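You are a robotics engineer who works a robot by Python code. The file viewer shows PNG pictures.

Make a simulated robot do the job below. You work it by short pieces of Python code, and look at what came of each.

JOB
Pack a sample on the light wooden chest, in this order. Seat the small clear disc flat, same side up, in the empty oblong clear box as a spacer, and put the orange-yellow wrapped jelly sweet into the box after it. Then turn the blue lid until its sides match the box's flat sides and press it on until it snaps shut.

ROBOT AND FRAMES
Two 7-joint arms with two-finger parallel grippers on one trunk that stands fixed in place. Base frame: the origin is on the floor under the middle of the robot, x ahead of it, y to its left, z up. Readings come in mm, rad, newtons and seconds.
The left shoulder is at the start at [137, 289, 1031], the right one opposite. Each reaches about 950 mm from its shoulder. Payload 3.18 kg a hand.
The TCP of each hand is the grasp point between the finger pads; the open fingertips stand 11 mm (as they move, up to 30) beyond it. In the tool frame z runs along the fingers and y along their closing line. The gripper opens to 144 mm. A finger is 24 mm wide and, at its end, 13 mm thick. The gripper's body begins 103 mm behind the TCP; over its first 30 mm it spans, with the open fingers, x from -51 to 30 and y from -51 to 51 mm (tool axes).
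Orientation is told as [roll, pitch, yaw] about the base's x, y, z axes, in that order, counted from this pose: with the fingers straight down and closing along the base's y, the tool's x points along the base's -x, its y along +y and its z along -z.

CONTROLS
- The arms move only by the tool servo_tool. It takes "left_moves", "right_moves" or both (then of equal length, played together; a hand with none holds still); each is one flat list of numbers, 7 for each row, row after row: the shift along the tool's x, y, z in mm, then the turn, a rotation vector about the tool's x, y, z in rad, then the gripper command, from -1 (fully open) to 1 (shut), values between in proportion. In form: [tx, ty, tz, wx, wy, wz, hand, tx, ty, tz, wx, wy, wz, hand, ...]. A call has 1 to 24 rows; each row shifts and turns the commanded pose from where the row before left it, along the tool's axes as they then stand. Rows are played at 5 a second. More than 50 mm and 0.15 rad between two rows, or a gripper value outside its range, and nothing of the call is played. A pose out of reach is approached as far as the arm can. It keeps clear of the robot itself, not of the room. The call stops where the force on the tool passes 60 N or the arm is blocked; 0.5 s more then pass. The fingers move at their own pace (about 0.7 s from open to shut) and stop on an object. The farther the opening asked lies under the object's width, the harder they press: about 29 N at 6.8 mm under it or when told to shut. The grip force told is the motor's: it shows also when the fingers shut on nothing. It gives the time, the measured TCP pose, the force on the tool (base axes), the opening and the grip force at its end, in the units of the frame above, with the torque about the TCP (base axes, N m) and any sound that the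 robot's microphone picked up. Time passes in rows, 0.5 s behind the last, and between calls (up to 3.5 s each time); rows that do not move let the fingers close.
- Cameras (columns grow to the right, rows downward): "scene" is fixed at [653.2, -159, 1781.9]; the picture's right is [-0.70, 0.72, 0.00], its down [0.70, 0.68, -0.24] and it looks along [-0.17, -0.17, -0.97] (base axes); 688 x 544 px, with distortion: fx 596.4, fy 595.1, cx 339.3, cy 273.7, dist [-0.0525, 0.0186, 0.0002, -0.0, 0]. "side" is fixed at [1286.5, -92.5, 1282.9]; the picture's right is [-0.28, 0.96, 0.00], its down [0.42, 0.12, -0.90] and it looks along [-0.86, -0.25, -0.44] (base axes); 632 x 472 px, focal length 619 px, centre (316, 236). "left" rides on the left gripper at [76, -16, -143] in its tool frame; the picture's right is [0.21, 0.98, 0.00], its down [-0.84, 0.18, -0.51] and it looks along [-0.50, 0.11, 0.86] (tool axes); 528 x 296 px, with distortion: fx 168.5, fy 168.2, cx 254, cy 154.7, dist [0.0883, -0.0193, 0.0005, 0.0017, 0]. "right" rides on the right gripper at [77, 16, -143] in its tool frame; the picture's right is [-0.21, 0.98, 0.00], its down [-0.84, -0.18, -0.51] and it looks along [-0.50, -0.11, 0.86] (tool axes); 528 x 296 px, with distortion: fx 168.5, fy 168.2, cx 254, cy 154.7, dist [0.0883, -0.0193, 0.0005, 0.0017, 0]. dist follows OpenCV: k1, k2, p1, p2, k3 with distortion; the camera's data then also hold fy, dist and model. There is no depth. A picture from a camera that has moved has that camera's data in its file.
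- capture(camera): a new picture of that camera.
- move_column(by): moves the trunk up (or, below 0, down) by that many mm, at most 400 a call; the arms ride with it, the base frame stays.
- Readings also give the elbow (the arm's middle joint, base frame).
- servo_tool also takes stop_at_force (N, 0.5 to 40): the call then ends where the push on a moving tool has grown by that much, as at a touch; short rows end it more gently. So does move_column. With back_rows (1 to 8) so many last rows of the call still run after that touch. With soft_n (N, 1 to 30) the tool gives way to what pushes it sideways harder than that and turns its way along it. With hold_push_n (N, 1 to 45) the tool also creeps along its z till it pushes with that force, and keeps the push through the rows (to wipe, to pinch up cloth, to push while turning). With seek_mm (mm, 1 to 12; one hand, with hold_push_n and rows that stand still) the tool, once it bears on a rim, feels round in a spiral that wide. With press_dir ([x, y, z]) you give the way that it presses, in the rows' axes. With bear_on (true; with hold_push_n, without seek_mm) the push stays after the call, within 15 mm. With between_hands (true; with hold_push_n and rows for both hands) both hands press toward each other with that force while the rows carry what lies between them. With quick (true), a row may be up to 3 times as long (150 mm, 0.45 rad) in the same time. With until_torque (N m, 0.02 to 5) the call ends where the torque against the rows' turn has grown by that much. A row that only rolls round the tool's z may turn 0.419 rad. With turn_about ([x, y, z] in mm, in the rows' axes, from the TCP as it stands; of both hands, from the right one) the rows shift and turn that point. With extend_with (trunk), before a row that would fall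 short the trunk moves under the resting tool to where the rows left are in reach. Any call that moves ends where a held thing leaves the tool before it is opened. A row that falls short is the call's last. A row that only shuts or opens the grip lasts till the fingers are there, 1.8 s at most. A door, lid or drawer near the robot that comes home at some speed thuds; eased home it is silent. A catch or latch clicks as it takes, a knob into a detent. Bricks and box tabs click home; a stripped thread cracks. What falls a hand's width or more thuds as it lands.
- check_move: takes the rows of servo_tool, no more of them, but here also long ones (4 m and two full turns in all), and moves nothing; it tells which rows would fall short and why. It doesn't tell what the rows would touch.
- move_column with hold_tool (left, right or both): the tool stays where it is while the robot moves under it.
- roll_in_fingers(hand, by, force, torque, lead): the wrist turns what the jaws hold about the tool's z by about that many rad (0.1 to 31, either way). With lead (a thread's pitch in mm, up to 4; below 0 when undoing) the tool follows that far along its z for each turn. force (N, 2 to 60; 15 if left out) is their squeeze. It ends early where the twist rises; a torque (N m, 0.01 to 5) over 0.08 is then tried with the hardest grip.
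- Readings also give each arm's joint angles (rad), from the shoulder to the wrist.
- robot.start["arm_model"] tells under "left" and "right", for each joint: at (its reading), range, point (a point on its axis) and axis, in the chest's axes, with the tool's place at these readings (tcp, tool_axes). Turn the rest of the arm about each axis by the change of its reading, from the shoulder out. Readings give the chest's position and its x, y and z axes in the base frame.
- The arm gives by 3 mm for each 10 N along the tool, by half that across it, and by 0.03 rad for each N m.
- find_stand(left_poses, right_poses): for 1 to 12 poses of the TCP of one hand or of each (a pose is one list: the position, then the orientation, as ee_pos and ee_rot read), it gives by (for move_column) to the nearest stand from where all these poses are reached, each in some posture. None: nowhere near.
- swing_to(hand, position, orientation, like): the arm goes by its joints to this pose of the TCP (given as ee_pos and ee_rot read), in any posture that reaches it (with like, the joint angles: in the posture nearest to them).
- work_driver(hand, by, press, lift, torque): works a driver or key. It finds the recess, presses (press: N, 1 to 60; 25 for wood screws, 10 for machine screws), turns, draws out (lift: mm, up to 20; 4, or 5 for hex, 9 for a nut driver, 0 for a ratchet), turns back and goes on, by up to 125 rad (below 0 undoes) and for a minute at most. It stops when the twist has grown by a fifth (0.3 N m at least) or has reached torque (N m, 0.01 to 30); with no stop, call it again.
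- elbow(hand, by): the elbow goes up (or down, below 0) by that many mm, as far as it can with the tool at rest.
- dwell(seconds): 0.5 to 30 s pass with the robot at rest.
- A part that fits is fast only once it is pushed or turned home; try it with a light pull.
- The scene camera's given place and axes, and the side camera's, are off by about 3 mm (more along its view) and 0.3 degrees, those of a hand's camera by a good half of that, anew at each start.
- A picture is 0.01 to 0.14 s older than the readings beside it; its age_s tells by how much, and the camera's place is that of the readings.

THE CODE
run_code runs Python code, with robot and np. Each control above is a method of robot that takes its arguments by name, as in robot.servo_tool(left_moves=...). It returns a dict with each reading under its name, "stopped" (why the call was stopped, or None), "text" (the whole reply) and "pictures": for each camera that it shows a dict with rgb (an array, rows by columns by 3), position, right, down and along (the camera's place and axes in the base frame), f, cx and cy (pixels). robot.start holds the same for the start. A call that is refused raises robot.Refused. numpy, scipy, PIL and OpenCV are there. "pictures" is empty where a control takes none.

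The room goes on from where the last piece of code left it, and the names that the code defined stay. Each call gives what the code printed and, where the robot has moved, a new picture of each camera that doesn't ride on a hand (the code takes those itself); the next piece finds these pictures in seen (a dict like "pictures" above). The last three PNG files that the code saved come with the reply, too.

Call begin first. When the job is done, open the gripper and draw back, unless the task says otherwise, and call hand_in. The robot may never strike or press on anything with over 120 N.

Request:
begin()

```text
The code runs in /workdir/runs/start0.
time_s: 0.0
left_ee_pos: [418.5, -12.9, 1156.0]
left_ee_rot: [-0.001, 0.0, 0.002]
left_contact_force: [0.0, -0.2, -0.7]
left_wrist_torque: [0.01, 0.0, 0.01]
left_finger_gap: 144.2
left_grasp_force: 0.0
left_joint angles: [2.805, 0.126, -1.4, 1.484, -1.635, 2.332, -2.459]
left_elbow: [387.9, 304.9, 1292.3]
right_ee_pos: [470.4, -499.1, 1091.4]
right_ee_rot: [0.0, 0.0, -0.002]
right_contact_force: [0.2, 0.1, 0.0]
right_wrist_torque: [0.0, -0.02, 0.01]
right_finger_gap: 143.5
right_grasp_force: 0.1
right_joint angles: [0.545, 2.353, 0.126, 1.73, -1.438, 2.03, 2.665]
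right_elbow: [138.7, -544.9, 1290.5]
trunk travel left (down, up): [-118.0, 251.0]
chest position: [118.9, -0.5, 1038.3]
chest axes: [[0.9061, 0.0002, -0.423], [-0.0002, 1.0, 0.0], [0.423, 0.0001, 0.9061]]
at 0 s; pictures: scene, side
```

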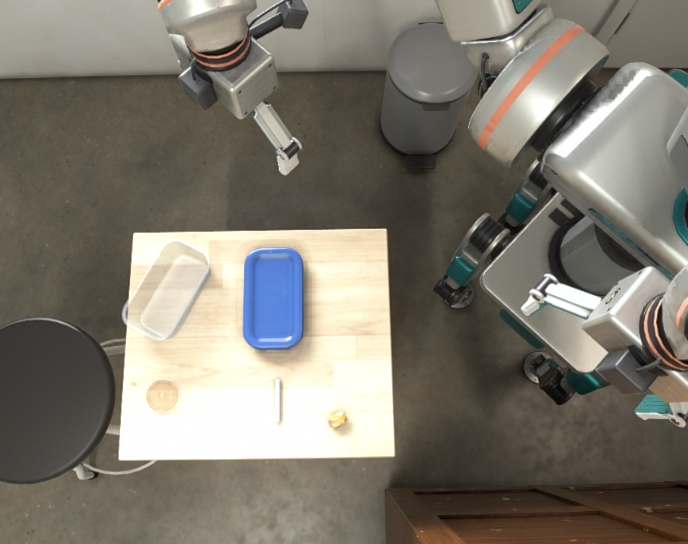

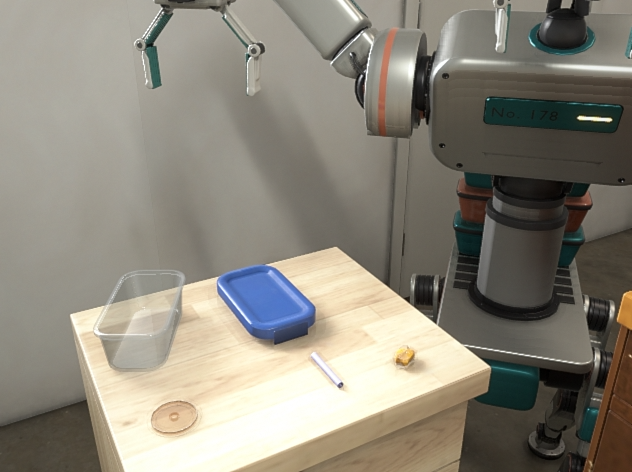

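```python
import numpy as np, cv2
from PIL import Image
s=robot.start
print(s.keys())
for k,v in s['pictures'].items():
    print(k,{a:(b if a!='rgb' else b.shape) for a,b in v.items()})
print(s['arm_model'])
def save(img,name,box=None,sc=1):
    im=Image.fromarray(img)
    if box: im=im.crop(box)
    im=im.resize((int(im.width*sc),int(im.height*sc)),Image.BICUBIC)
    im.save(name)
save(s['pictures']['scene']['rgb'],'a.png',(100,210,420,480),4)
save(s['pictures']['side']['rgb'],'b.png',(50,230,500,472),3)
```

```text
dict_keys(['stopped', 'text', 'time_s', 'left_ee_pos', 'left_ee_rot', 'left_contact_force', 'left_wrist_torque', 'left_finger_gap', 'left_grasp_force', 'left_joint angles', 'left_elbow', 'right_ee_pos', 'right_ee_rot', 'right_contact_force', 'right_wrist_torque', 'right_finger_gap', 'right_grasp_force', 'right_joint angles', 'right_elbow', 'trunk travel left (down, up)', 'chest position', 'chest axes', 'pictures', 'arm_model'])
scene {'position': array([ 653.2, -159. , 1781.9]), 'right': array([-0.6963,  0.7178,  0.    ]), 'down': array([ 0.6971,  0.6763, -0.238 ]), 'along': array([-0.1709, -0.1657, -0.9713]), 'f': 596.4, 'cx': 339.3, 'cy': 273.7, 'fy': 595.1, 'dist': array([-0.0525,  0.0186,  0.0002, -0.    ,  0.    ]), 'model': 'radial', 'age_s': 0.024, 'rgb': (544, 688, 3)}
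right {'position': array([ 393.9, -484.5, 1233.5]), 'right': array([2.086e-01, 9.780e-01, 2.000e-04]), 'down': array([ 0.8428, -0.1799,  0.5072]), 'along': array([ 0.4961, -0.1056, -0.8618]), 'f': 168.5, 'cx': 254.0, 'cy': 154.7, 'fy': 168.2, 'dist': array([ 0.0883, -0.0193,  0.0005,  0.0017,  0.    ]), 'model': 'radial', 'age_s': 0.022, 'rgb': (296, 528, 3)}
left {'position': array([ 342.8,  -28.7, 1299.9]), 'right': array([-0.2116,  0.9774, -0.0015]), 'down': array([0.8427, 0.1832, 0.5062]), 'along': array([ 0.495 ,  0.1058, -0.8625]), 'f': 168.5, 'cx': 254.0, 'cy': 154.7, 'fy': 168.2, 'dist': array([ 0.0883, -0.0193,  0.0005,  0.0017,  0.    ]), 'model': 'radial', 'age_s': 0.032, 'rgb': (296, 528, 3)}
side {'position': array([1286.5,  -92.5, 1282.9]), 'right': array([-0.2778,  0.9606,  0.    ]), 'down': array([ 0.4188,  0.1211, -0.9   ]), 'along': array([-0.8645, -0.25  , -0.436 ]), 'f': 618.6, 'cx': 316.0, 'cy': 236.0, 'age_s': 0.042, 'rgb': (472, 632, 3)}
{'left': {'at': [2.80474, 0.12654, -1.40063, 1.48318, -1.63572, 2.33193, -2.45899], 'range': [[-1.15192, 2.96706], [-0.40143, 2.56563], [-2.56563, 2.56563], [0.03491, 2.51327], [-2.86234, 2.86234], [-2.86234, 2.86234], [-3.00197, 3.00197]], 'point': [[20.0, 215.6, 0.0], [20.0, 288.6, 0.0], [55.8, 302.4, 102.2], [135.6, 303.9, 346.2], [136.5, 207.0, 402.3], [116.1, -13.0, 460.5], [139.3, -13.1, 410.6]], 'axis': [[0.0, -1.0, 0.0], [-0.9438, 0.0, 0.3305], [-0.3278, -0.1262, -0.9363], [0.9372, -0.168, -0.3055], [0.0896, 0.9629, -0.2546], [0.2833, 0.6736, 0.6827], [-0.4225, 0.0016, 0.9064]], 'slides': [False, False, False, False, False, False, False], 'tcp': [222.1, -13.4, 233.0], 'tool_axes': [[-0.9064, -0.0016, -0.4225], [-0.0008, 1.0, -0.0022], [0.4225, -0.0016, -0.9064]]}, 'right': {'at': [0.54542, 2.35235, 0.12566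, 1.72962, -1.4385, 2.03069, 2.66512], 'range': [[-1.15192, 2.96706], [-0.40143, 2.56563], [-2.56563, 2.56563], [0.03491, 2.51327], [-2.86234, 2.86234], [-2.86234, 2.86234], [-3.00197, 3.00197]], 'point': [[20.0, -215.6, 0.0], [20.0, -288.6, 0.0], [-19.9, -366.1, 65.8], [-87.9, -544.2, 237.7], [-3.9, -544.2, 311.7], [190.3, -498.7, 423.2], [213.6, -498.7, 373.3]], 'axis': [[0.0, -1.0, 0.0], [-0.855, 0.0, -0.5187], [-0.3654, -0.7098, 0.6022], [-0.4724, 0.6988, 0.5371], [0.8497, 0.1994, 0.488], [0.5719, 0.7692, -0.2851], [0.4232, -0.0002, -0.906]], 'slides': [False, False, False, False, False, False, False], 'tcp': [296.5, -498.7, 195.8], 'tool_axes': [[-0.906, 0.0004, -0.4232], [0.0005, 1.0, 0.0], [0.4232, -0.0002, -0.906]]}}
at 0 s; pictures: a.png, b.png
```

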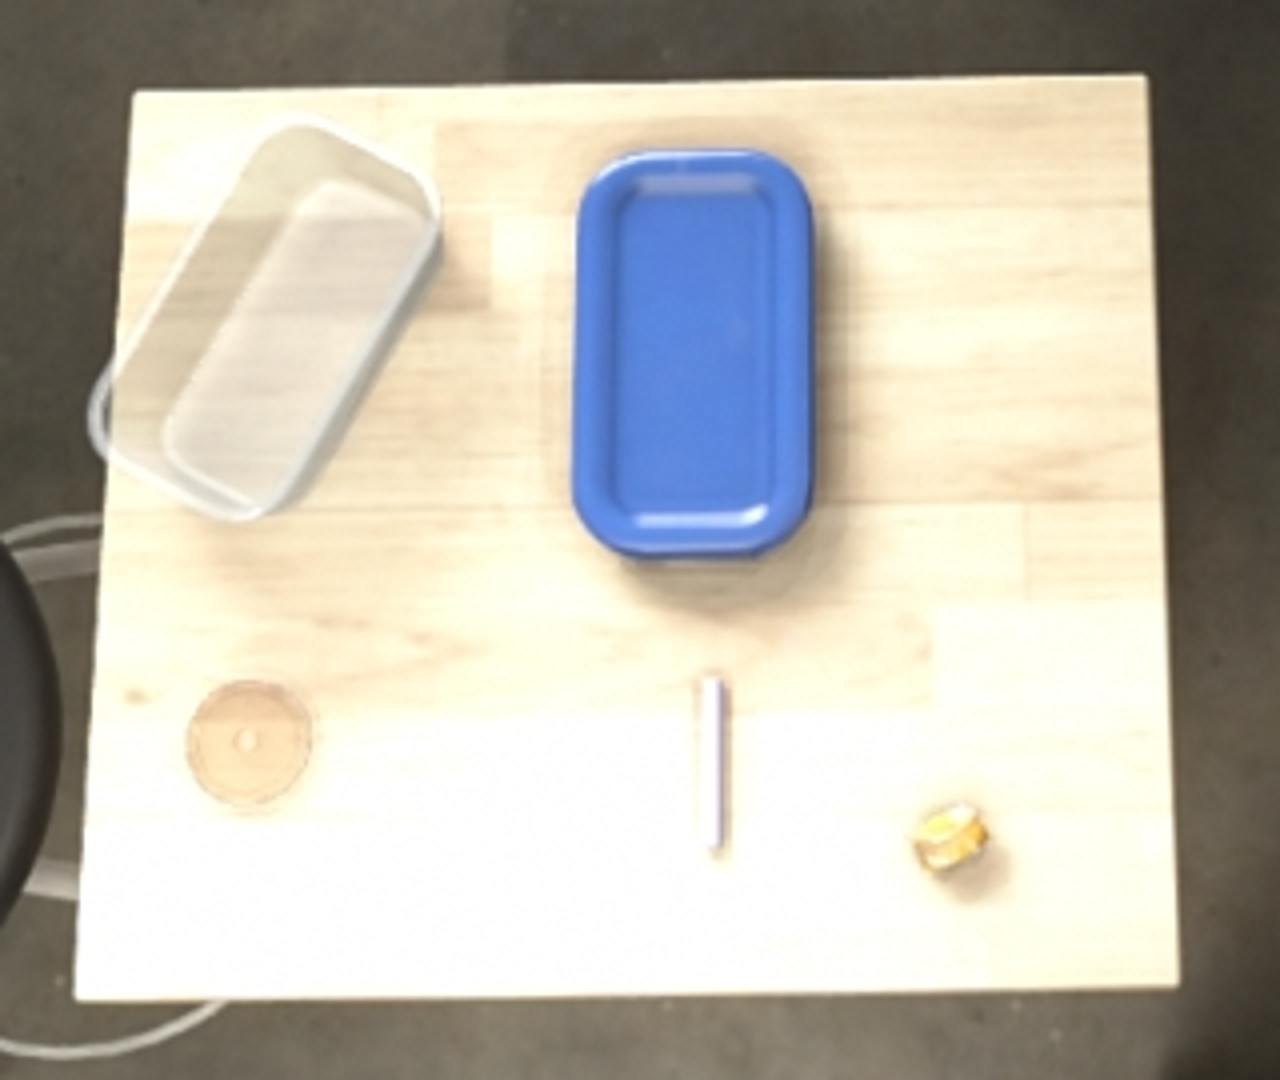

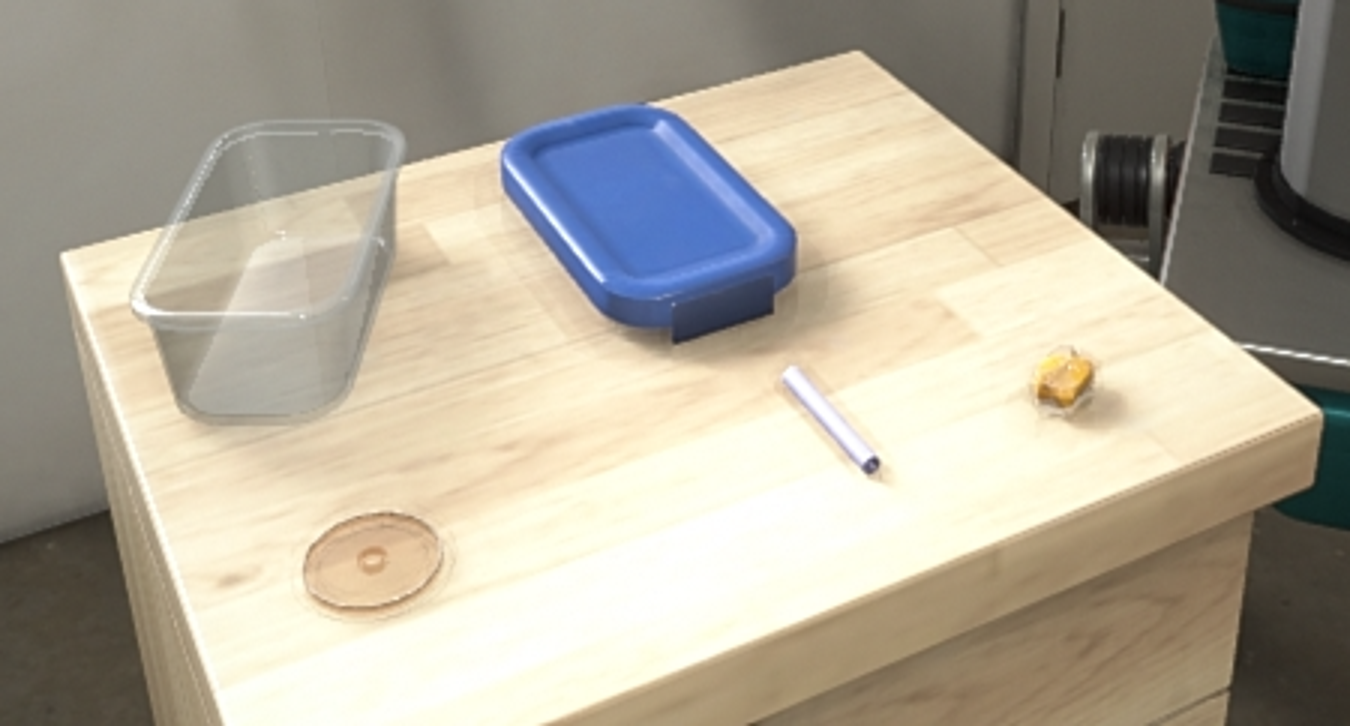

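```python
from scipy.spatial.transform import Rotation as Rot
def ray(c,u,v):
    f=c['f'];fy=c.get('fy',f)
    K=np.array([[f,0,c['cx']],[0,fy,c['cy']],[0,0,1.]])
    d=c.get('dist',None)
    if d is None: d=np.zeros(5)
    p=cv2.undistortPointsIter(np.array([[[u,v]]],float),K,np.array(d,float),None,None,(3,100,1e-9))[0,0]
    r=p[0]*np.array(c['right'])+p[1]*np.array(c['down'])+np.array(c['along'])
    return np.array(c['position'],float),r/np.linalg.norm(r)
def onz(c,u,v,z):
    o,r=ray(c,u,v); return o+r*(z-o[2])/r[2]
def proj(c,P):
    P=np.atleast_2d(np.array(P,float))-np.array(c['position'])
    X=np.stack([P@np.array(c['right']),P@np.array(c['down']),P@np.array(c['along'])],1)
    f=c['f'];fy=c.get('fy',f)
    K=np.array([[f,0,c['cx']],[0,fy,c['cy']],[0,0,1.]])
    d=c.get('dist',None)
    if d is None: d=np.zeros(5)
    return cv2.projectPoints(X,np.zeros(3),np.zeros(3),K,np.array(d,float))[0][:,0]
def tri(*obs):
    A=np.zeros((3,3));b=np.zeros(3);R=[]
    for c,u,v in obs:
        o,r=ray(c,u,v);M=np.eye(3)-np.outer(r,r);A+=M;b+=M@o;R.append((M,o))
    p=np.linalg.solve(A,b)
    return p.round(1),[round(float(np.linalg.norm(M@(p-o))),1) for M,o in R]
sc=s['pictures']['scene'];sd=s['pictures']['side']
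A=lambda x,y:(sc,100+(x+.5)/4-.5,210+(y+.5)/4-.5)
B=lambda x,y:(sd,50+(x+.5)/3-.5,230+(y+.5)/3-.5)
print('corner TL',tri(A(134,93),B(62,254)))
print('corner TR',tri(A(1146,75),B(859,51)))
print('corner BR',tri(A(1180,987),B(1322,412)))
print('disc',tri(A(247,740),B(373,558)))
print('sweet',tri(A(951,838),B(1064,378)))
print('pen',tri(A(712,680),B(791,373)),tri(A(715,850),B(871,463)))
print('lid',tri(A(694,352),B(648,200)))
```

```text
corner TL (array([ 676.3, -630.5,  804.4]), [1.5, 1.5])
corner TR (array([ 367. , -323.4,  803.7]), [0.7, 0.7])
corner BR (array([633.8, -56.6, 804.1]), [0.5, 0.5])
disc (array([ 825.2, -389.5,  809.1]), [1.2, 1.2])
sweet (array([ 655.3, -161.1,  815. ]), [0.0, 0.0])
pen (array([ 677.6, -272.8,  810.6]), [0.7, 0.7]) (array([ 724. , -225.4,  810.2]), [0.4, 0.4])
lid (array([ 589. , -369.7,  826.9]), [1.7, 1.7])
at 0 s; pictures: none, as the robot has not moved
```

```python
from scipy.optimize import least_squares
def rrect(cx,cy,z,yaw,L,W,r,n=12):
    pts=[]
    for i,(sx,sy) in enumerate([(1,1),(-1,1),(-1,-1),(1,-1)]):
        for a in np.linspace(i*np.pi/2,(i+1)*np.pi/2,n):
            pts.append((sx*(L/2-r)+r*np.cos(a),sy*(W/2-r)+r*np.sin(a)))
    p=np.array(pts+[pts[0]]);c,s_=np.cos(yaw),np.sin(yaw)
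    return np.stack([cx+c*p[:,0]-s_*p[:,1],cy+s_*p[:,0]+c*p[:,1],np.full(len(p),z)],1)
def sdf(P,cx,cy,yaw,L,W,r):
    c,s_=np.cos(yaw),np.sin(yaw)
    x=(P[0]-cx)*c+(P[1]-cy)*s_;y=-(P[0]-cx)*s_+(P[1]-cy)*c
    q=np.array([abs(x)-L/2+r,abs(y)-W/2+r])
    return np.linalg.norm(np.maximum(q,0))+min(q.max(),0)-r
def fitrr(obs,x0):
    f=lambda p:[sdf(onz(c,u,v,p[2]),p[0],p[1],p[3],p[4],p[5],p[6]) for c,u,v in obs]
    r=least_squares(f,x0);return r.x,np.round(r.fun,1)
obs=[A(*p) for p in [(297,115),(370,141),(425,178),(441,225),(380,345),(300,480),(245,522),(160,490),(100,452),(89,410),(150,300),(230,178),(260,134)]]+\
    [B(*p) for p in [(300,120),(370,121),(406,140),(385,220),(357,295),(310,324),(230,325),(150,320),(131,300),(170,225),(220,140),(250,124)]]
print(fitrr(obs,[700,-530,860,0,170,100,20]))
obs=[A(*p) for p in [(690,149),(790,167),(815,230),(815,400),(810,510),(760,549),(690,552),(600,540),(573,480),(574,350),(578,220),(605,166)]]+\
    [B(*p) for p in [(630,105),(570,118),(503,150),(550,225),(610,296),(670,303),(770,275),(796,240),(740,175),(680,112)]]
print(fitrr(obs,[590,-370,830,0.8,170,100,20]))
R0=np.diag([-1.,1,-1])
def Rm(rpy): return Rot.from_euler('xyz',rpy).as_matrix()@R0
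last=dict(s)
print(robot.find_stand(right_poses=[[825,-390,812,0,0,0],[700,-540,830,0,0,0],[655,-161,815,0,0,0],[589,-370,820,0,0,0.8],[700,-540,900,0,0,0.3]]))
```

```text
(array([ 6.98208946e+02, -4.93826225e+02,  8.63049176e+02,  3.00490420e-01,
        1.58136071e+02,  8.80773198e+01, -7.80605769e+00]), array([-2.8,  1.1, -2.3, -2.7,  0.1, -0.8, -3.6,  0.8, -1.2,  1.3,  3. ,
        0.4, -0.9,  3. ,  1.4, -0.5,  2.4,  1.4,  2.6,  2.7, -1.2, -0.8,
       -0.4, -2.6, -0.4]))
(array([ 5.87748280e+02, -3.71509758e+02,  8.28159631e+02,  7.73596257e-01,
        1.70985265e+02,  9.80401512e+01,  3.04369497e+01]), array([-0.6, -1.7, -1.2, -0.4,  0.3, -2. , -2.2, -0.8, -0.4,  1. ,  1.3,
        0.6,  1.1,  0.4, -1.4, -1.4,  0.4,  1.9,  2.7, -0.3, -0. ,  2.7]))
{'stopped': None, 'text': 'by: -100.0', 'by': -100.0, 'pictures': {}}
at 0 s; pictures: scene, side
```

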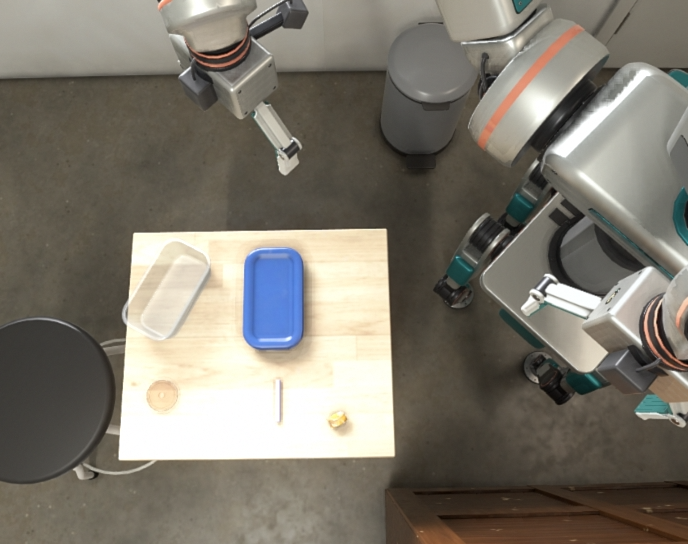

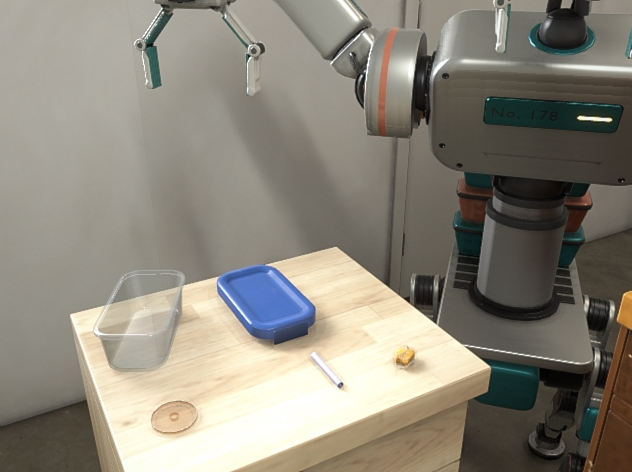

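```python
def fitrr(obs,x0):
    f=lambda p:[sdf(onz(c,u,v,p[2]),p[0],p[1],p[3],p[4],p[5],p[6]) for c,u,v in obs]
    r=least_squares(f,x0,bounds=([0,-2000,700,-7,30,30,5],[2000,2000,1300,7,300,300,45]));return r.x.round(3),np.round(r.fun,1)
obs=[A(*p) for p in [(297,115),(370,141),(425,178),(441,225),(380,345),(300,480),(245,522),(160,490),(100,452),(89,410),(150,300),(230,178),(260,134)]]+\
    [B(*p) for p in [(300,120),(370,121),(406,140),(385,220),(357,295),(310,324),(230,325),(150,320),(131,300),(170,225),(220,140),(250,124)]]
print(fitrr(obs,[698,-494,863,0.3,165,95,25]))
for p in [[825,-390,812,0,0,0],[825,-390,900,0,0,0],[825,-390,812,0,0,0.3],[698,-494,820,0,0,0.3],[698,-494,920,0,0,0.3],[655,-161,815,0,0,0],[589,-370,820,0,0,0.8],[825,-390,812,0,0,1.57],[825,-390,812,0,0,-1.57]]:
    print(p,robot.find_stand(right_poses=[p])['by'])
```

```text
(array([ 6.98929e+02, -4.93837e+02,  8.63099e+02,  2.95000e-01,
        1.62061e+02,  8.97430e+01,  2.62400e+01]), array([ 0.6, -0.2, -2.4, -2. , -0.5, -1. , -1.7, -1.8, -0. ,  1.8,  1.8,
       -0.4, -0.3,  1.6,  0.6, -0.1,  1.8,  2. ,  3. ,  0.1, -0.5, -0.7,
       -1.6, -1.4,  1.3]))
[825, -390, 812, 0, 0, 0] -100.0
[825, -390, 900, 0, 0, 0] None
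[825, -390, 812, 0, 0, 0.3] -100.0
[698, -494, 820, 0, 0, 0.3] -100.0
[698, -494, 920, 0, 0, 0.3] -100.0
[655, -161, 815, 0, 0, 0] 0.0
[589, -370, 820, 0, 0, 0.8] 0.0
[825, -390, 812, 0, 0, 1.57] -100.0
[825, -390, 812, 0, 0, -1.57] -100.0
at 0 s; pictures: scene, side
```

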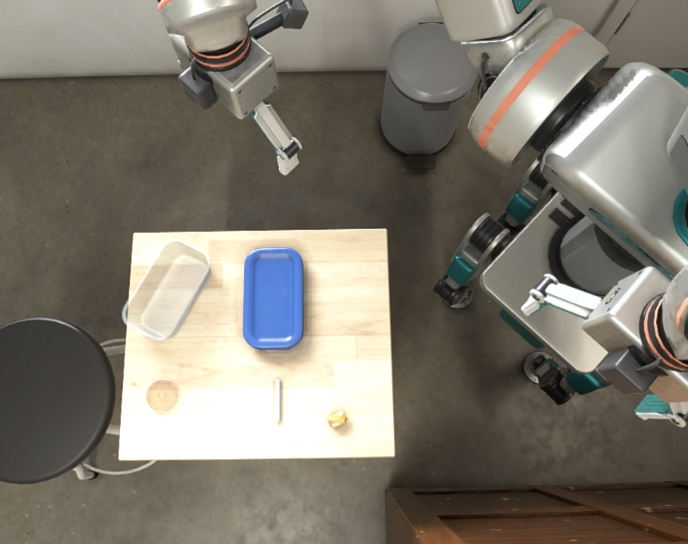

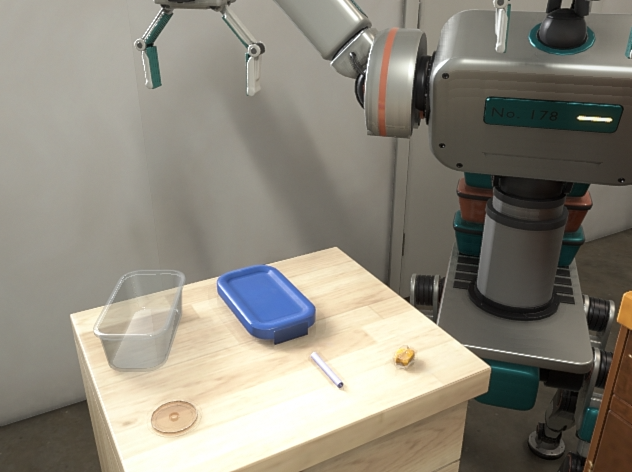

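```python
def show(r):
    global last
    last.update({k:v for k,v in r.items() if k!='pictures'})
    print(r['text'])
r=robot.move_column(by=-110);show(r)
```

```text
time_s: 1.3
left_ee_pos: [449.2, -13.0, 1082.1]
left_ee_rot: [0.001, 0.106, -0.001]
left_contact_force: [0.5, -0.2, 0.7]
left_wrist_torque: [-0.01, -0.01, 0.02]
left_finger_gap: 144.2
left_grasp_force: 0.0
left_joint angles: [2.854, 0.127, -1.375, 1.504, -1.639, 2.339, -2.433]
left_elbow: [444.4, 306.5, 1225.0]
left hand out of reach, approached as far as the arm can: row 1 (row 1: the arm would meet the robot's body; short by 68.0 mm and 0.0 rad)
right_ee_pos: [470.1, -498.9, 1049.3]
right_ee_rot: [0.001, 0.0, -0.002]
right_contact_force: [-0.3, -0.6, -1.2]
right_wrist_torque: [-0.04, 0.03, -0.01]
right_finger_gap: 143.5
right_grasp_force: 0.0
right_joint angles: [0.81, 2.339, 0.079, 1.794, -1.457, 2.068, 2.658]
right_elbow: [140.0, -547.5, 1240.9]
trunk travel left (down, up): [-76.0, 293.0]
chest position: [148.2, -0.2, 997.4]
chest axes: [[0.8266, 0.0, -0.5628], [0.0001, 1.0, 0.0], [0.5628, 0.0, 0.8266]]
the left hand was carried 31.0 mm aside
at 1 s; pictures: scene, side
```

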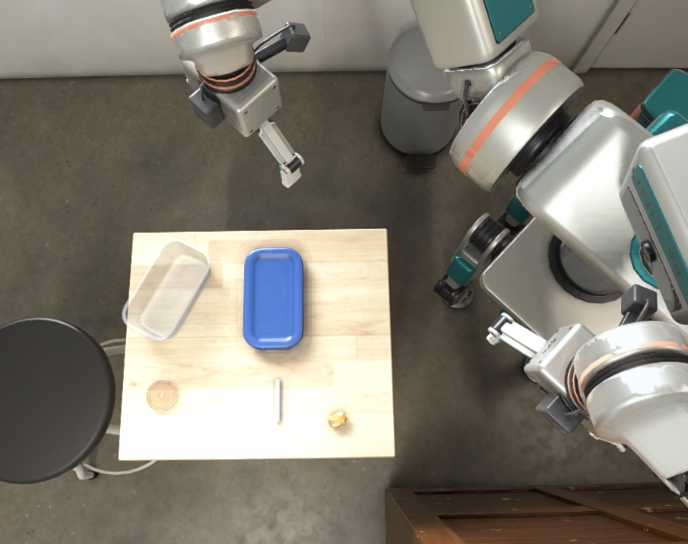

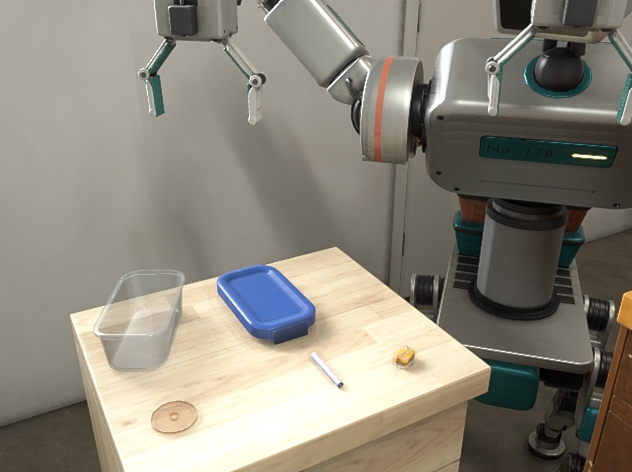

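```python
G={'left':-1.0,'right':-1.0}
def pose(h): return np.array(last[h+'_ee_pos'],float),Rm(last[h+'_ee_rot'])
def rows_to(h,pos,R,g=None,step=35,astep=0.12,start=None,nmin=1):
    p0,Ra=pose(h) if start is None else start
    if g is None: g=G[h]
    pos=np.array(pos,float)
    rv=Rot.from_matrix(Ra.T@R).as_rotvec()
    n=int(max(nmin,np.ceil(np.linalg.norm(pos-p0)/step),np.ceil(np.linalg.norm(rv)/astep)))
    rows=[];Rc=Ra
    for i in range(n):
        rows.append(list(Rc.T@((pos-p0)/n))+list(rv/n)+[g])
        Rc=Rc@Rot.from_rotvec(rv/n).as_matrix()
    return rows
def flat(rows): return [float(x) for r in rows for x in r]
def brief(r,h):
    global last
    last.update({k:v for k,v in r.items() if k!='pictures'})
    extra=[l for l in r['text'].split('\n') if not l.startswith(('left_','right_','time_s','chest','trunk travel'))]
    print(h,np.round(r[h+'_ee_pos'],1),np.round(r[h+'_ee_rot'],3),'F',r[h+'_contact_force'],'T',r[h+'_wrist_torque'],'gap',r[h+'_finger_gap'],'gf',r[h+'_grasp_force'],'stop',r['stopped'],extra)
def play(h,rows,**kw):
    for i in range(0,len(rows),24):
        r=robot.servo_tool(**{h+'_moves':flat(rows[i:i+24])},**kw);brief(r,h)
        G[h]=rows[min(i+23,len(rows)-1)][6]
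        if r['stopped']: break
    return r
def goto(h,pos,rpy=None,g=None,step=35,astep=0.12,**kw):
    R=pose(h)[1] if rpy is None else (Rm(rpy) if np.ndim(rpy)==1 else rpy)
    return play(h,rows_to(h,pos,R,g,step,astep),**kw)
def check(h,pos,rpy):
    R=Rm(rpy) if np.ndim(rpy)==1 else rpy
    print(robot.check_move(**{h+'_moves':flat(rows_to(h,pos,R)[:24])})['text'])
def gcmd(gap): return float(np.clip(1-2*gap/144.,-1,1))
print(tri((seen['scene'],386,489),(seen['side'],623,295)))
check('left',[540,150,1120],[0,0,0])
goto('left',[540,150,1120],[0,0,0])
r=robot.move_column(by=-70);show(r)
```

```text
(array([684.5,   1.7, 954.4]), [53.8, 53.8])
every row is in reach
left [ 538.7  149.7 1119.2] [-0.005  0.003 -0.002] F [0.6, 0.2, 0.4] T [0.0, 0.0, 0.01] gap 144.2 gf 0.0 stop None ["left joints allow a turn about the tool's z of: [0.0, -6.109]"]
time_s: 4.4
left_ee_pos: [557.7, 147.0, 1053.1]
left_ee_rot: [0.008, 0.06, 0.01]
left_contact_force: [-0.2, 0.4, -0.6]
left_wrist_torque: [-0.08, 0.05, -0.01]
left_finger_gap: 144.2
left_grasp_force: 0.1
left_joint angles: [2.936, 0.471, -1.41, 1.552, -2.046, 2.69, -2.988]
left_elbow: [456.7, 426.8, 1153.1]
right_ee_pos: [474.8, -500.6, 999.5]
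right_ee_rot: [0.006, 0.028, 0.003]
right_contact_force: [0.5, -0.2, 0.1]
right_wrist_torque: [0.06, 0.06, 0.0]
right_finger_gap: 143.5
right_grasp_force: 0.0
right_joint angles: [0.99, 2.456, -0.066, 1.843, -1.307, 1.95, 2.625]
right_elbow: [144.9, -520.6, 1225.7]
the left upper arm leant on something, up to 87 N
trunk travel left (down, up): [-42.0, 327.0]
chest position: [170.7, -2.8, 961.6]
chest axes: [[0.7427, 0.0015, -0.6696], [0.0003, 1.0, 0.0026], [0.6696, -0.0022, 0.7427]]
hardest press of base, trunk or arm so far: 53 N
stops so far: 1
stopped: the arm was blocked (left upper arm on something outside, left, 0.96 m up); the commanded pose is now the measured one
the left hand was carried 19.0 mm aside
at 4 s; hardest press of base, trunk or arm so far: 53 N; pictures: scene, side
```

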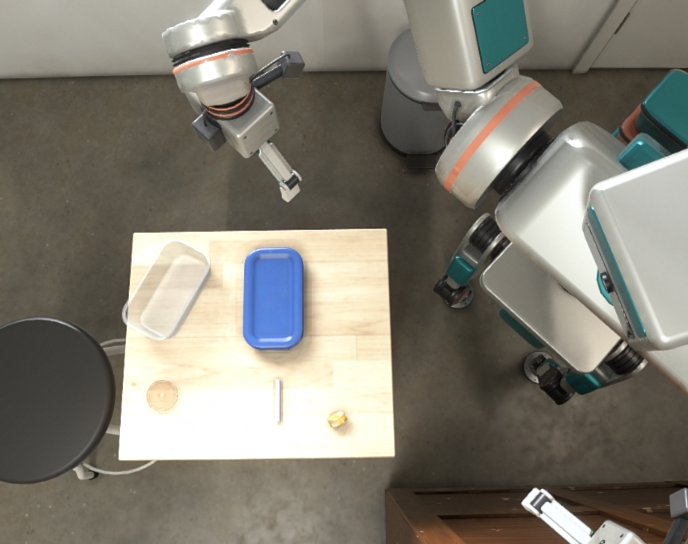

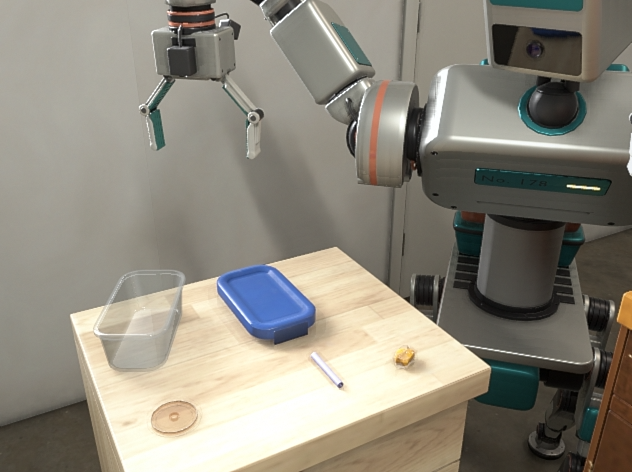

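```python
r=robot.move_column(by=30);show(r)
c=robot.capture(camera='left');print(c['text'])
save(c['pictures']['left']['rgb'],'a.png',None,2)
```

```text
time_s: 5.6
left_ee_pos: [555.3, 150.7, 1085.9]
left_ee_rot: [-0.002, 0.055, 0.008]
left_contact_force: [0.3, -0.1, 1.4]
left_wrist_torque: [0.02, -0.04, -0.01]
left_finger_gap: 144.2
left_grasp_force: 0.1
left_joint angles: [2.953, 0.464, -1.637, 1.501, -1.777, 2.447, -2.934]
left_elbow: [414.0, 424.0, 1214.0]
right_ee_pos: [474.7, -497.6, 1031.2]
right_ee_rot: [-0.001, 0.025, 0.002]
right_contact_force: [0.1, 0.5, 0.4]
right_wrist_torque: [0.01, -0.02, -0.01]
right_finger_gap: 144.0
right_grasp_force: 0.0
right_joint angles: [0.798, 2.559, -0.119, 1.805, -1.173, 1.836, 2.592]
right_elbow: [145.5, -490.0, 1283.4]
the left upper arm leant on something, up to 20 N
trunk travel left (down, up): [-72.0, 297.0]
chest position: [150.6, 0.0, 991.8]
chest axes: [[0.8166, 0.0, -0.5772], [0.0, 1.0, 0.0], [0.5772, 0.0, 0.8166]]
hardest press of base, trunk or arm so far: 53 N
stops so far: 1
taken
at 6 s; hardest press of base, trunk or arm so far: 53 N; pictures: scene, side, a.png
```

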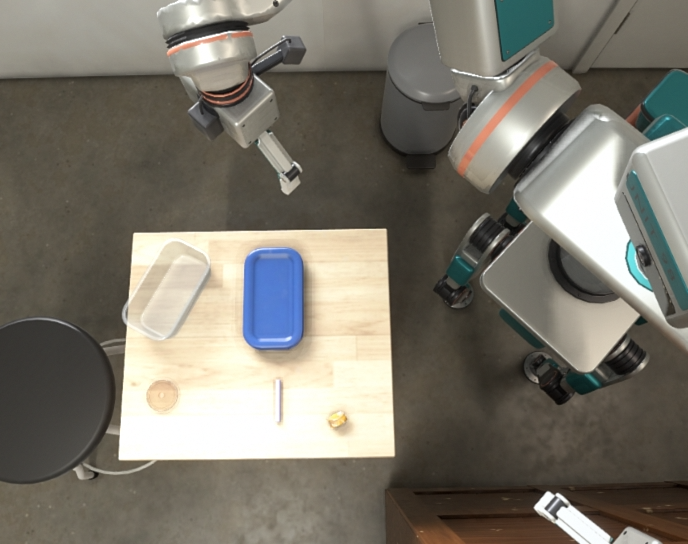

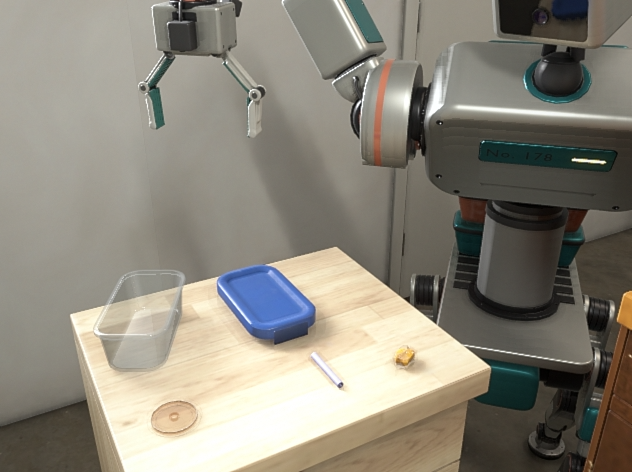

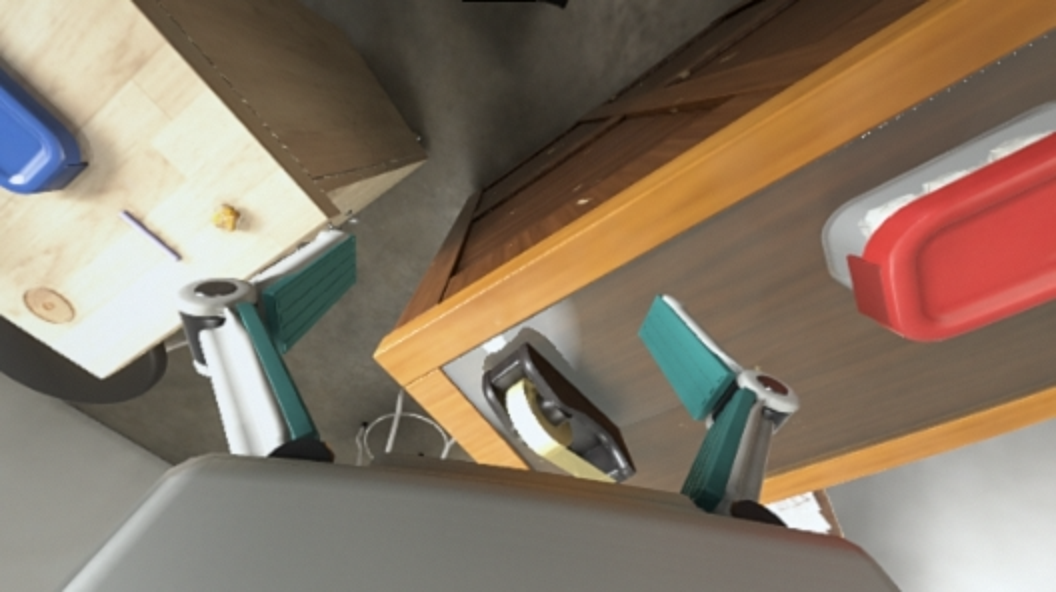

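```python
r=robot.dwell(seconds=0.5);show(r)
save(s['pictures']['left']['rgb'],'b.png',None,2)
cl=c['pictures']['left']
print({a:b for a,b in cl.items() if a!='rgb'})
```

```text
time_s: 6.1
left_ee_pos: [557.3, 149.8, 1085.4]
left_ee_rot: [-0.002, 0.055, 0.01]
left_contact_force: [0.9, -0.6, -0.6]
left_mean force: [-0.18, -0.18, 0.36]
left_wrist_torque: [-0.01, -0.01, 0.01]
left_finger_gap: 144.2
left_grasp_force: 0.1
left_joint angles: [2.951, 0.464, -1.635, 1.503, -1.778, 2.445, -2.932]
left_elbow: [414.0, 424.0, 1214.0]
right_ee_pos: [475.1, -497.9, 1030.8]
right_ee_rot: [0.001, 0.027, 0.002]
right_contact_force: [0.4, -0.8, 1.1]
right_mean force: [-0.26, 0.3, 0.52]
right_wrist_torque: [0.0, -0.05, 0.02]
right_finger_gap: 144.0
right_grasp_force: 0.0
right_joint angles: [0.796, 2.56, -0.119, 1.805, -1.175, 1.838, 2.592]
right_elbow: [145.5, -490.0, 1283.4]
trunk travel left (down, up): [-72.0, 297.0]
chest position: [151.0, 0.0, 991.7]
chest axes: [[0.8163, 0.0, -0.5776], [0.0, 1.0, 0.0], [0.5776, 0.0, 0.8163]]
hardest press of base, trunk or arm so far: 53 N
stops so far: 1
{'position': array([ 488. ,  135.3, 1233.1]), 'right': array([-0.2188,  0.9757,  0.0115]), 'down': array([0.8683, 0.1894, 0.4586]), 'along': array([ 0.4452,  0.1103, -0.8886]), 'f': 168.5, 'cx': 254.0, 'cy': 154.7, 'fy': 168.2, 'dist': array([ 0.0883, -0.0193,  0.0005,  0.0017,  0.    ]), 'model': 'radial', 'age_s': 0.04}
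at 6 s; hardest press of base, trunk or arm so far: 53 N; pictures: scene, side, b.png
```

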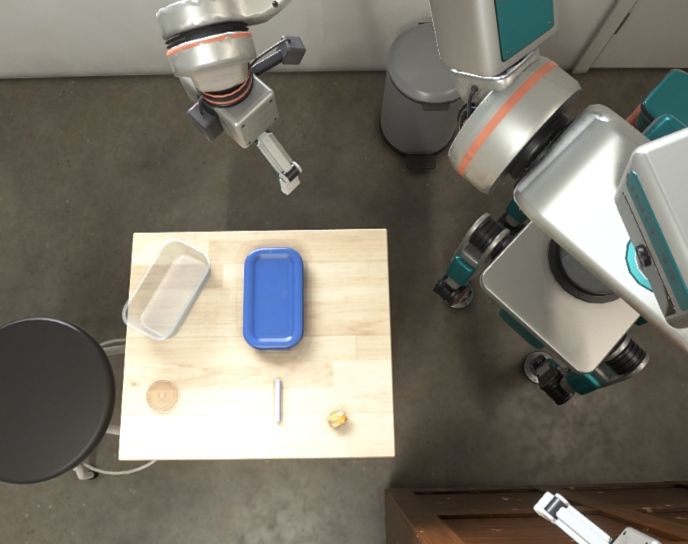

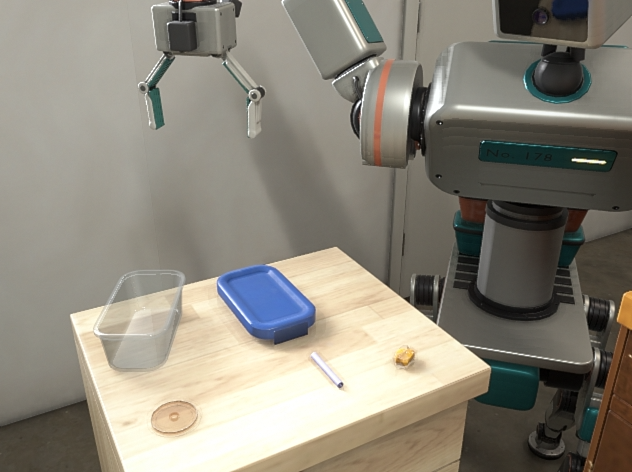

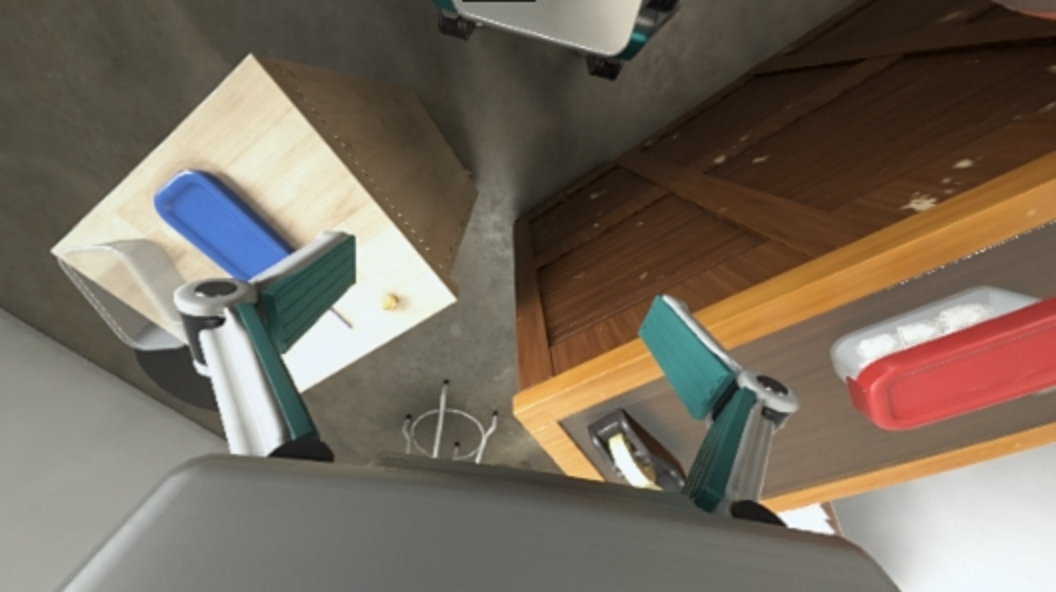

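```python
l0=s['pictures']['left']
L0=lambda x,y:(l0,(x+.5)/2-.5,(y+.5)/2-.5)
L1=lambda x,y:(cl,(x+.5)/2-.5,(y+.5)/2-.5)
print('cab corner',tri(L0(513,411),L1(374,355)),tri(L0(513,411),L1(374,355),(seen['side'],623,295)))
print('inner corner',tri(L0(558,422),L1(441,367)))
print('red tab',tri(L0(848,377),L1(848,256)))
print('tape',tri(L0(621,409),L1(526,343)))
print('sweet',tri(L0(391,301),L1(227,216)))
z=tri(L0(513,411),L1(374,355))[0][2]
for p in [(513,411),(700,332),(1055,180),(1055,425),(800,497)]: print(onz(*L0(*p),z).round())
for p in [(374,355),(700,165),(960,0),(1055,400),(800,485)]: print(onz(*L1(*p),z).round())
```

```text
cab corner (array([699.2,  53.9, 959.8]), [0.8, 0.8]) (array([696.6,  53.9, 962.7]), [1.1, 1.2, 0.5])
inner corner (array([695.6, 118.1, 968.2]), [0.6, 0.6])
red tab (array([ 513.6,  371.6, 1009.5]), [0.1, 0.1])
tape (array([649.2, 190.9, 971.7]), [0.2, 0.2])
sweet (array([ 648.3, -161.3,  811.1]), [0.5, 0.5])
[698.  54. 960.]
[520. 240. 960.]
[307. 452. 960.]
[557. 735. 960.]
[775. 533. 960.]
[700.  53. 960.]
[479. 279. 960.]
[370. 381. 960.]
[608. 704. 960.]
[776. 549. 960.]
at 6 s; hardest press of base, trunk or arm so far: 53 N; pictures: none, as the robot has not moved
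```

```python
AM=s['arm_model']
def fk(h,q,chest=None,axes=None):
    m=AM[h];pts=np.array(m['point'],float);ax=np.array(m['axis'],float);tcp=np.array(m['tcp'],float);TA=np.array(m['tool_axes'],float)
    for i in range(7):
        R=Rot.from_rotvec(ax[i]/np.linalg.norm(ax[i])*(q[i]-m['at'][i])).as_matrix();o=pts[i].copy()
        pts[i+1:]=(pts[i+1:]-o)@R.T+o;ax[i+1:]=ax[i+1:]@R.T;tcp=R@(tcp-o)+o;TA=TA@R.T
    ch=np.array(last['chest position'] if chest is None else chest);CA=np.array(last['chest axes'] if axes is None else axes)
    return pts@CA+ch,ax@CA,tcp@CA+ch,TA@CA
def cabd(P):
    a=(755-P[0]-P[1])/np.sqrt(2);b=P[2]-960
    return np.hypot(max(a,0),max(b,0))
def rep(q,ch=None,axs=None):
    p,a,t,TA=fk('left',q,ch,axs)
    ua=[p[1]-a[2]*d for d in (100,150,200,250,300,350)]
    print('upper axis',np.round(ua[3]),'d',[round(cabd(u)) for u in ua],'elbow',p[3].round(),'tcp',t.round())
rep([2.936,0.471,-1.41,1.552,-2.046,2.69,-2.988],[170.7,-2.8,961.6],[[0.7427,0.0015,-0.6696],[0.0003,1.0,0.0026],[0.6696,-0.0022,0.7427]])
rep(last['left_joint angles'])
rep([2.854,0.127,-1.375,1.504,-1.639,2.339,-2.433],[148.2,-0.2,997.4],[[0.8266,0.0,-0.5628],[0.0001,1.0,0.0],[0.5628,0.0,0.8266]])
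rep(s['left_joint angles'],s['chest position'],s['chest axes'])
for p in [[825,-390,812,0,0,0],[825,-390,880,0,0,0],[825,-390,812,0,-0.15,0],[825,-390,880,0,-0.15,0],[698,-494,820,0,0,0.3],[698,-494,920,0,0,0.3],[655,-161,815,0,0,0],[589,-370,820,0,0,0.8]]:
    print(p,robot.find_stand(right_poses=[p])['by'])
```

```text
upper axis [ 365.  399. 1081.] d [125, 102, 101, 121, 147, 174] elbow [ 456.  423. 1153.] tcp [ 557.  146. 1054.]
upper axis [ 329.  400. 1135.] d [157, 148, 155, 176, 206, 237] elbow [ 414.  424. 1214.] tcp [ 557.  150. 1084.]
upper axis [ 357.  320. 1143.] d [175, 169, 175, 191, 216, 246] elbow [ 443.  304. 1222.] tcp [ 449.  -14. 1082.]
upper axis [ 310.  320. 1207.] d [225, 229, 242, 263, 289, 320] elbow [ 388.  303. 1295.] tcp [ 418.  -14. 1155.]
[825, -390, 812, 0, 0, 0] None
[825, -390, 880, 0, 0, 0] None
[825, -390, 812, 0, -0.15, 0] 0.0
[825, -390, 880, 0, -0.15, 0] 0.0
[698, -494, 820, 0, 0, 0.3] 0.0
[698, -494, 920, 0, 0, 0.3] 0.0
[655, -161, 815, 0, 0, 0] 0.0
[589, -370, 820, 0, 0, 0.8] 0.0
at 6 s; hardest press of base, trunk or arm so far: 53 N; pictures: scene, side
```

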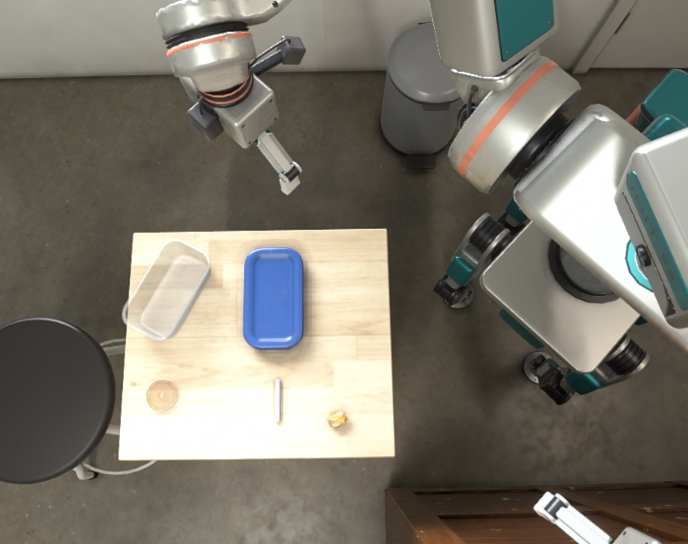

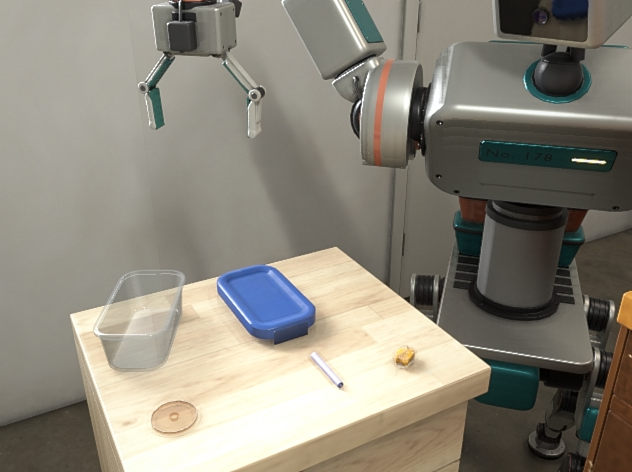

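```python
check('left',[510,40,1150],[0,0.03,0])
goto('left',[510,40,1150],[0,0.03,0],step=25)
rep(last['left_joint angles'])
for pit in [-0.04,-0.08,-0.12]:
    for z in [830,900]:
        print(pit,z,robot.find_stand(right_poses=[[825,-390,z,0,pit,0]])['by'])
for yaw in [0.295-np.pi/2,0.295+np.pi/2]:
    for z in [830,920]:
        print(yaw,z,robot.find_stand(right_poses=[[698,-494,z,0,0,yaw]])['by'])
check('right',[700,-420,980],[0,0,0])
```

```text
every row is in reach
left [ 511.3   39.6 1148.4] [0.002 0.033 0.   ] F [0.3, 0.4, -0.5] T [-0.05, 0.0, -0.01] gap 144.2 gf 0.1 stop None ["left joints allow a turn about the tool's z of: [0.0, -5.934]", 'hardest press of base, trunk or arm so far: 53 N', 'stops so far: 1']
upper axis [ 345.  331. 1153.] d [174, 171, 181, 201, 229, 262] elbow [ 425.  320. 1239.] tcp [ 511.   39. 1149.]
-0.04 830 0.0
-0.04 900 None
-0.08 830 0.0
-0.08 900 0.0
-0.12 830 0.0
-0.12 900 0.0
-1.2757963267948966 830 0.0
-1.2757963267948966 920 0.0
1.8657963267948965 830 0.0
1.8657963267948965 920 0.0
every row is in reach
at 8 s; hardest press of base, trunk or arm so far: 53 N; pictures: scene, side
```

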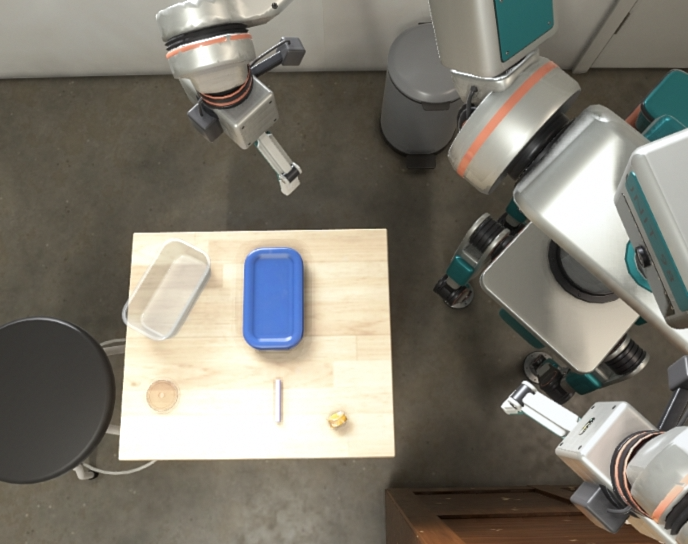

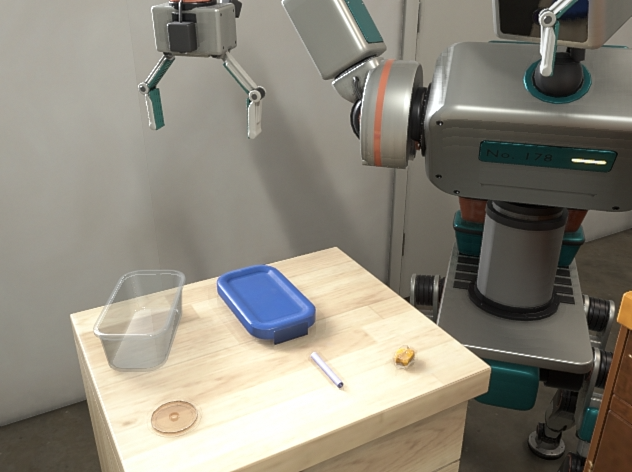

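```python
def cap(cam='right'):
    return robot.capture(camera=cam)['pictures'][cam]
goto('right',[600,-400,930],[0,0,0])
w1=cap();save(w1['rgb'],'a.png',None,3)
goto('right',[710,-490,930],[0,0,0.295])
w2=cap();save(w2['rgb'],'b.png',None,3)
print(last['right_joint angles'],last['chest position'])
```

```text
right [ 599.8 -399.5  932.3] [0.01  0.007 0.003] F [-0.4, -0.6, -0.1] T [-0.02, 0.0, -0.01] gap 143.9 gf 0.1 stop None ["right joints allow a turn about the tool's z of: [0.0, -6.109]", 'hardest press of base, trunk or arm so far: 53 N', 'stops so far: 1']
right [ 709.9 -490.4  931. ] [-0.004 -0.005  0.293] F [0.0, -0.3, 1.4] T [-0.03, 0.04, 0.02] gap 143.9 gf 0.0 stop None ["right joints allow a turn about the tool's z of: [0.524, -5.411]", 'hardest press of base, trunk or arm so far: 53 N', 'stops so far: 1']
[-0.072, 2.435, 0.536, 1.216, -1.429, 1.808, 2.424] [151.7, 1.2, 991.1]
at 11 s; hardest press of base, trunk or arm so far: 53 N; pictures: scene, side, a.png, b.png
```

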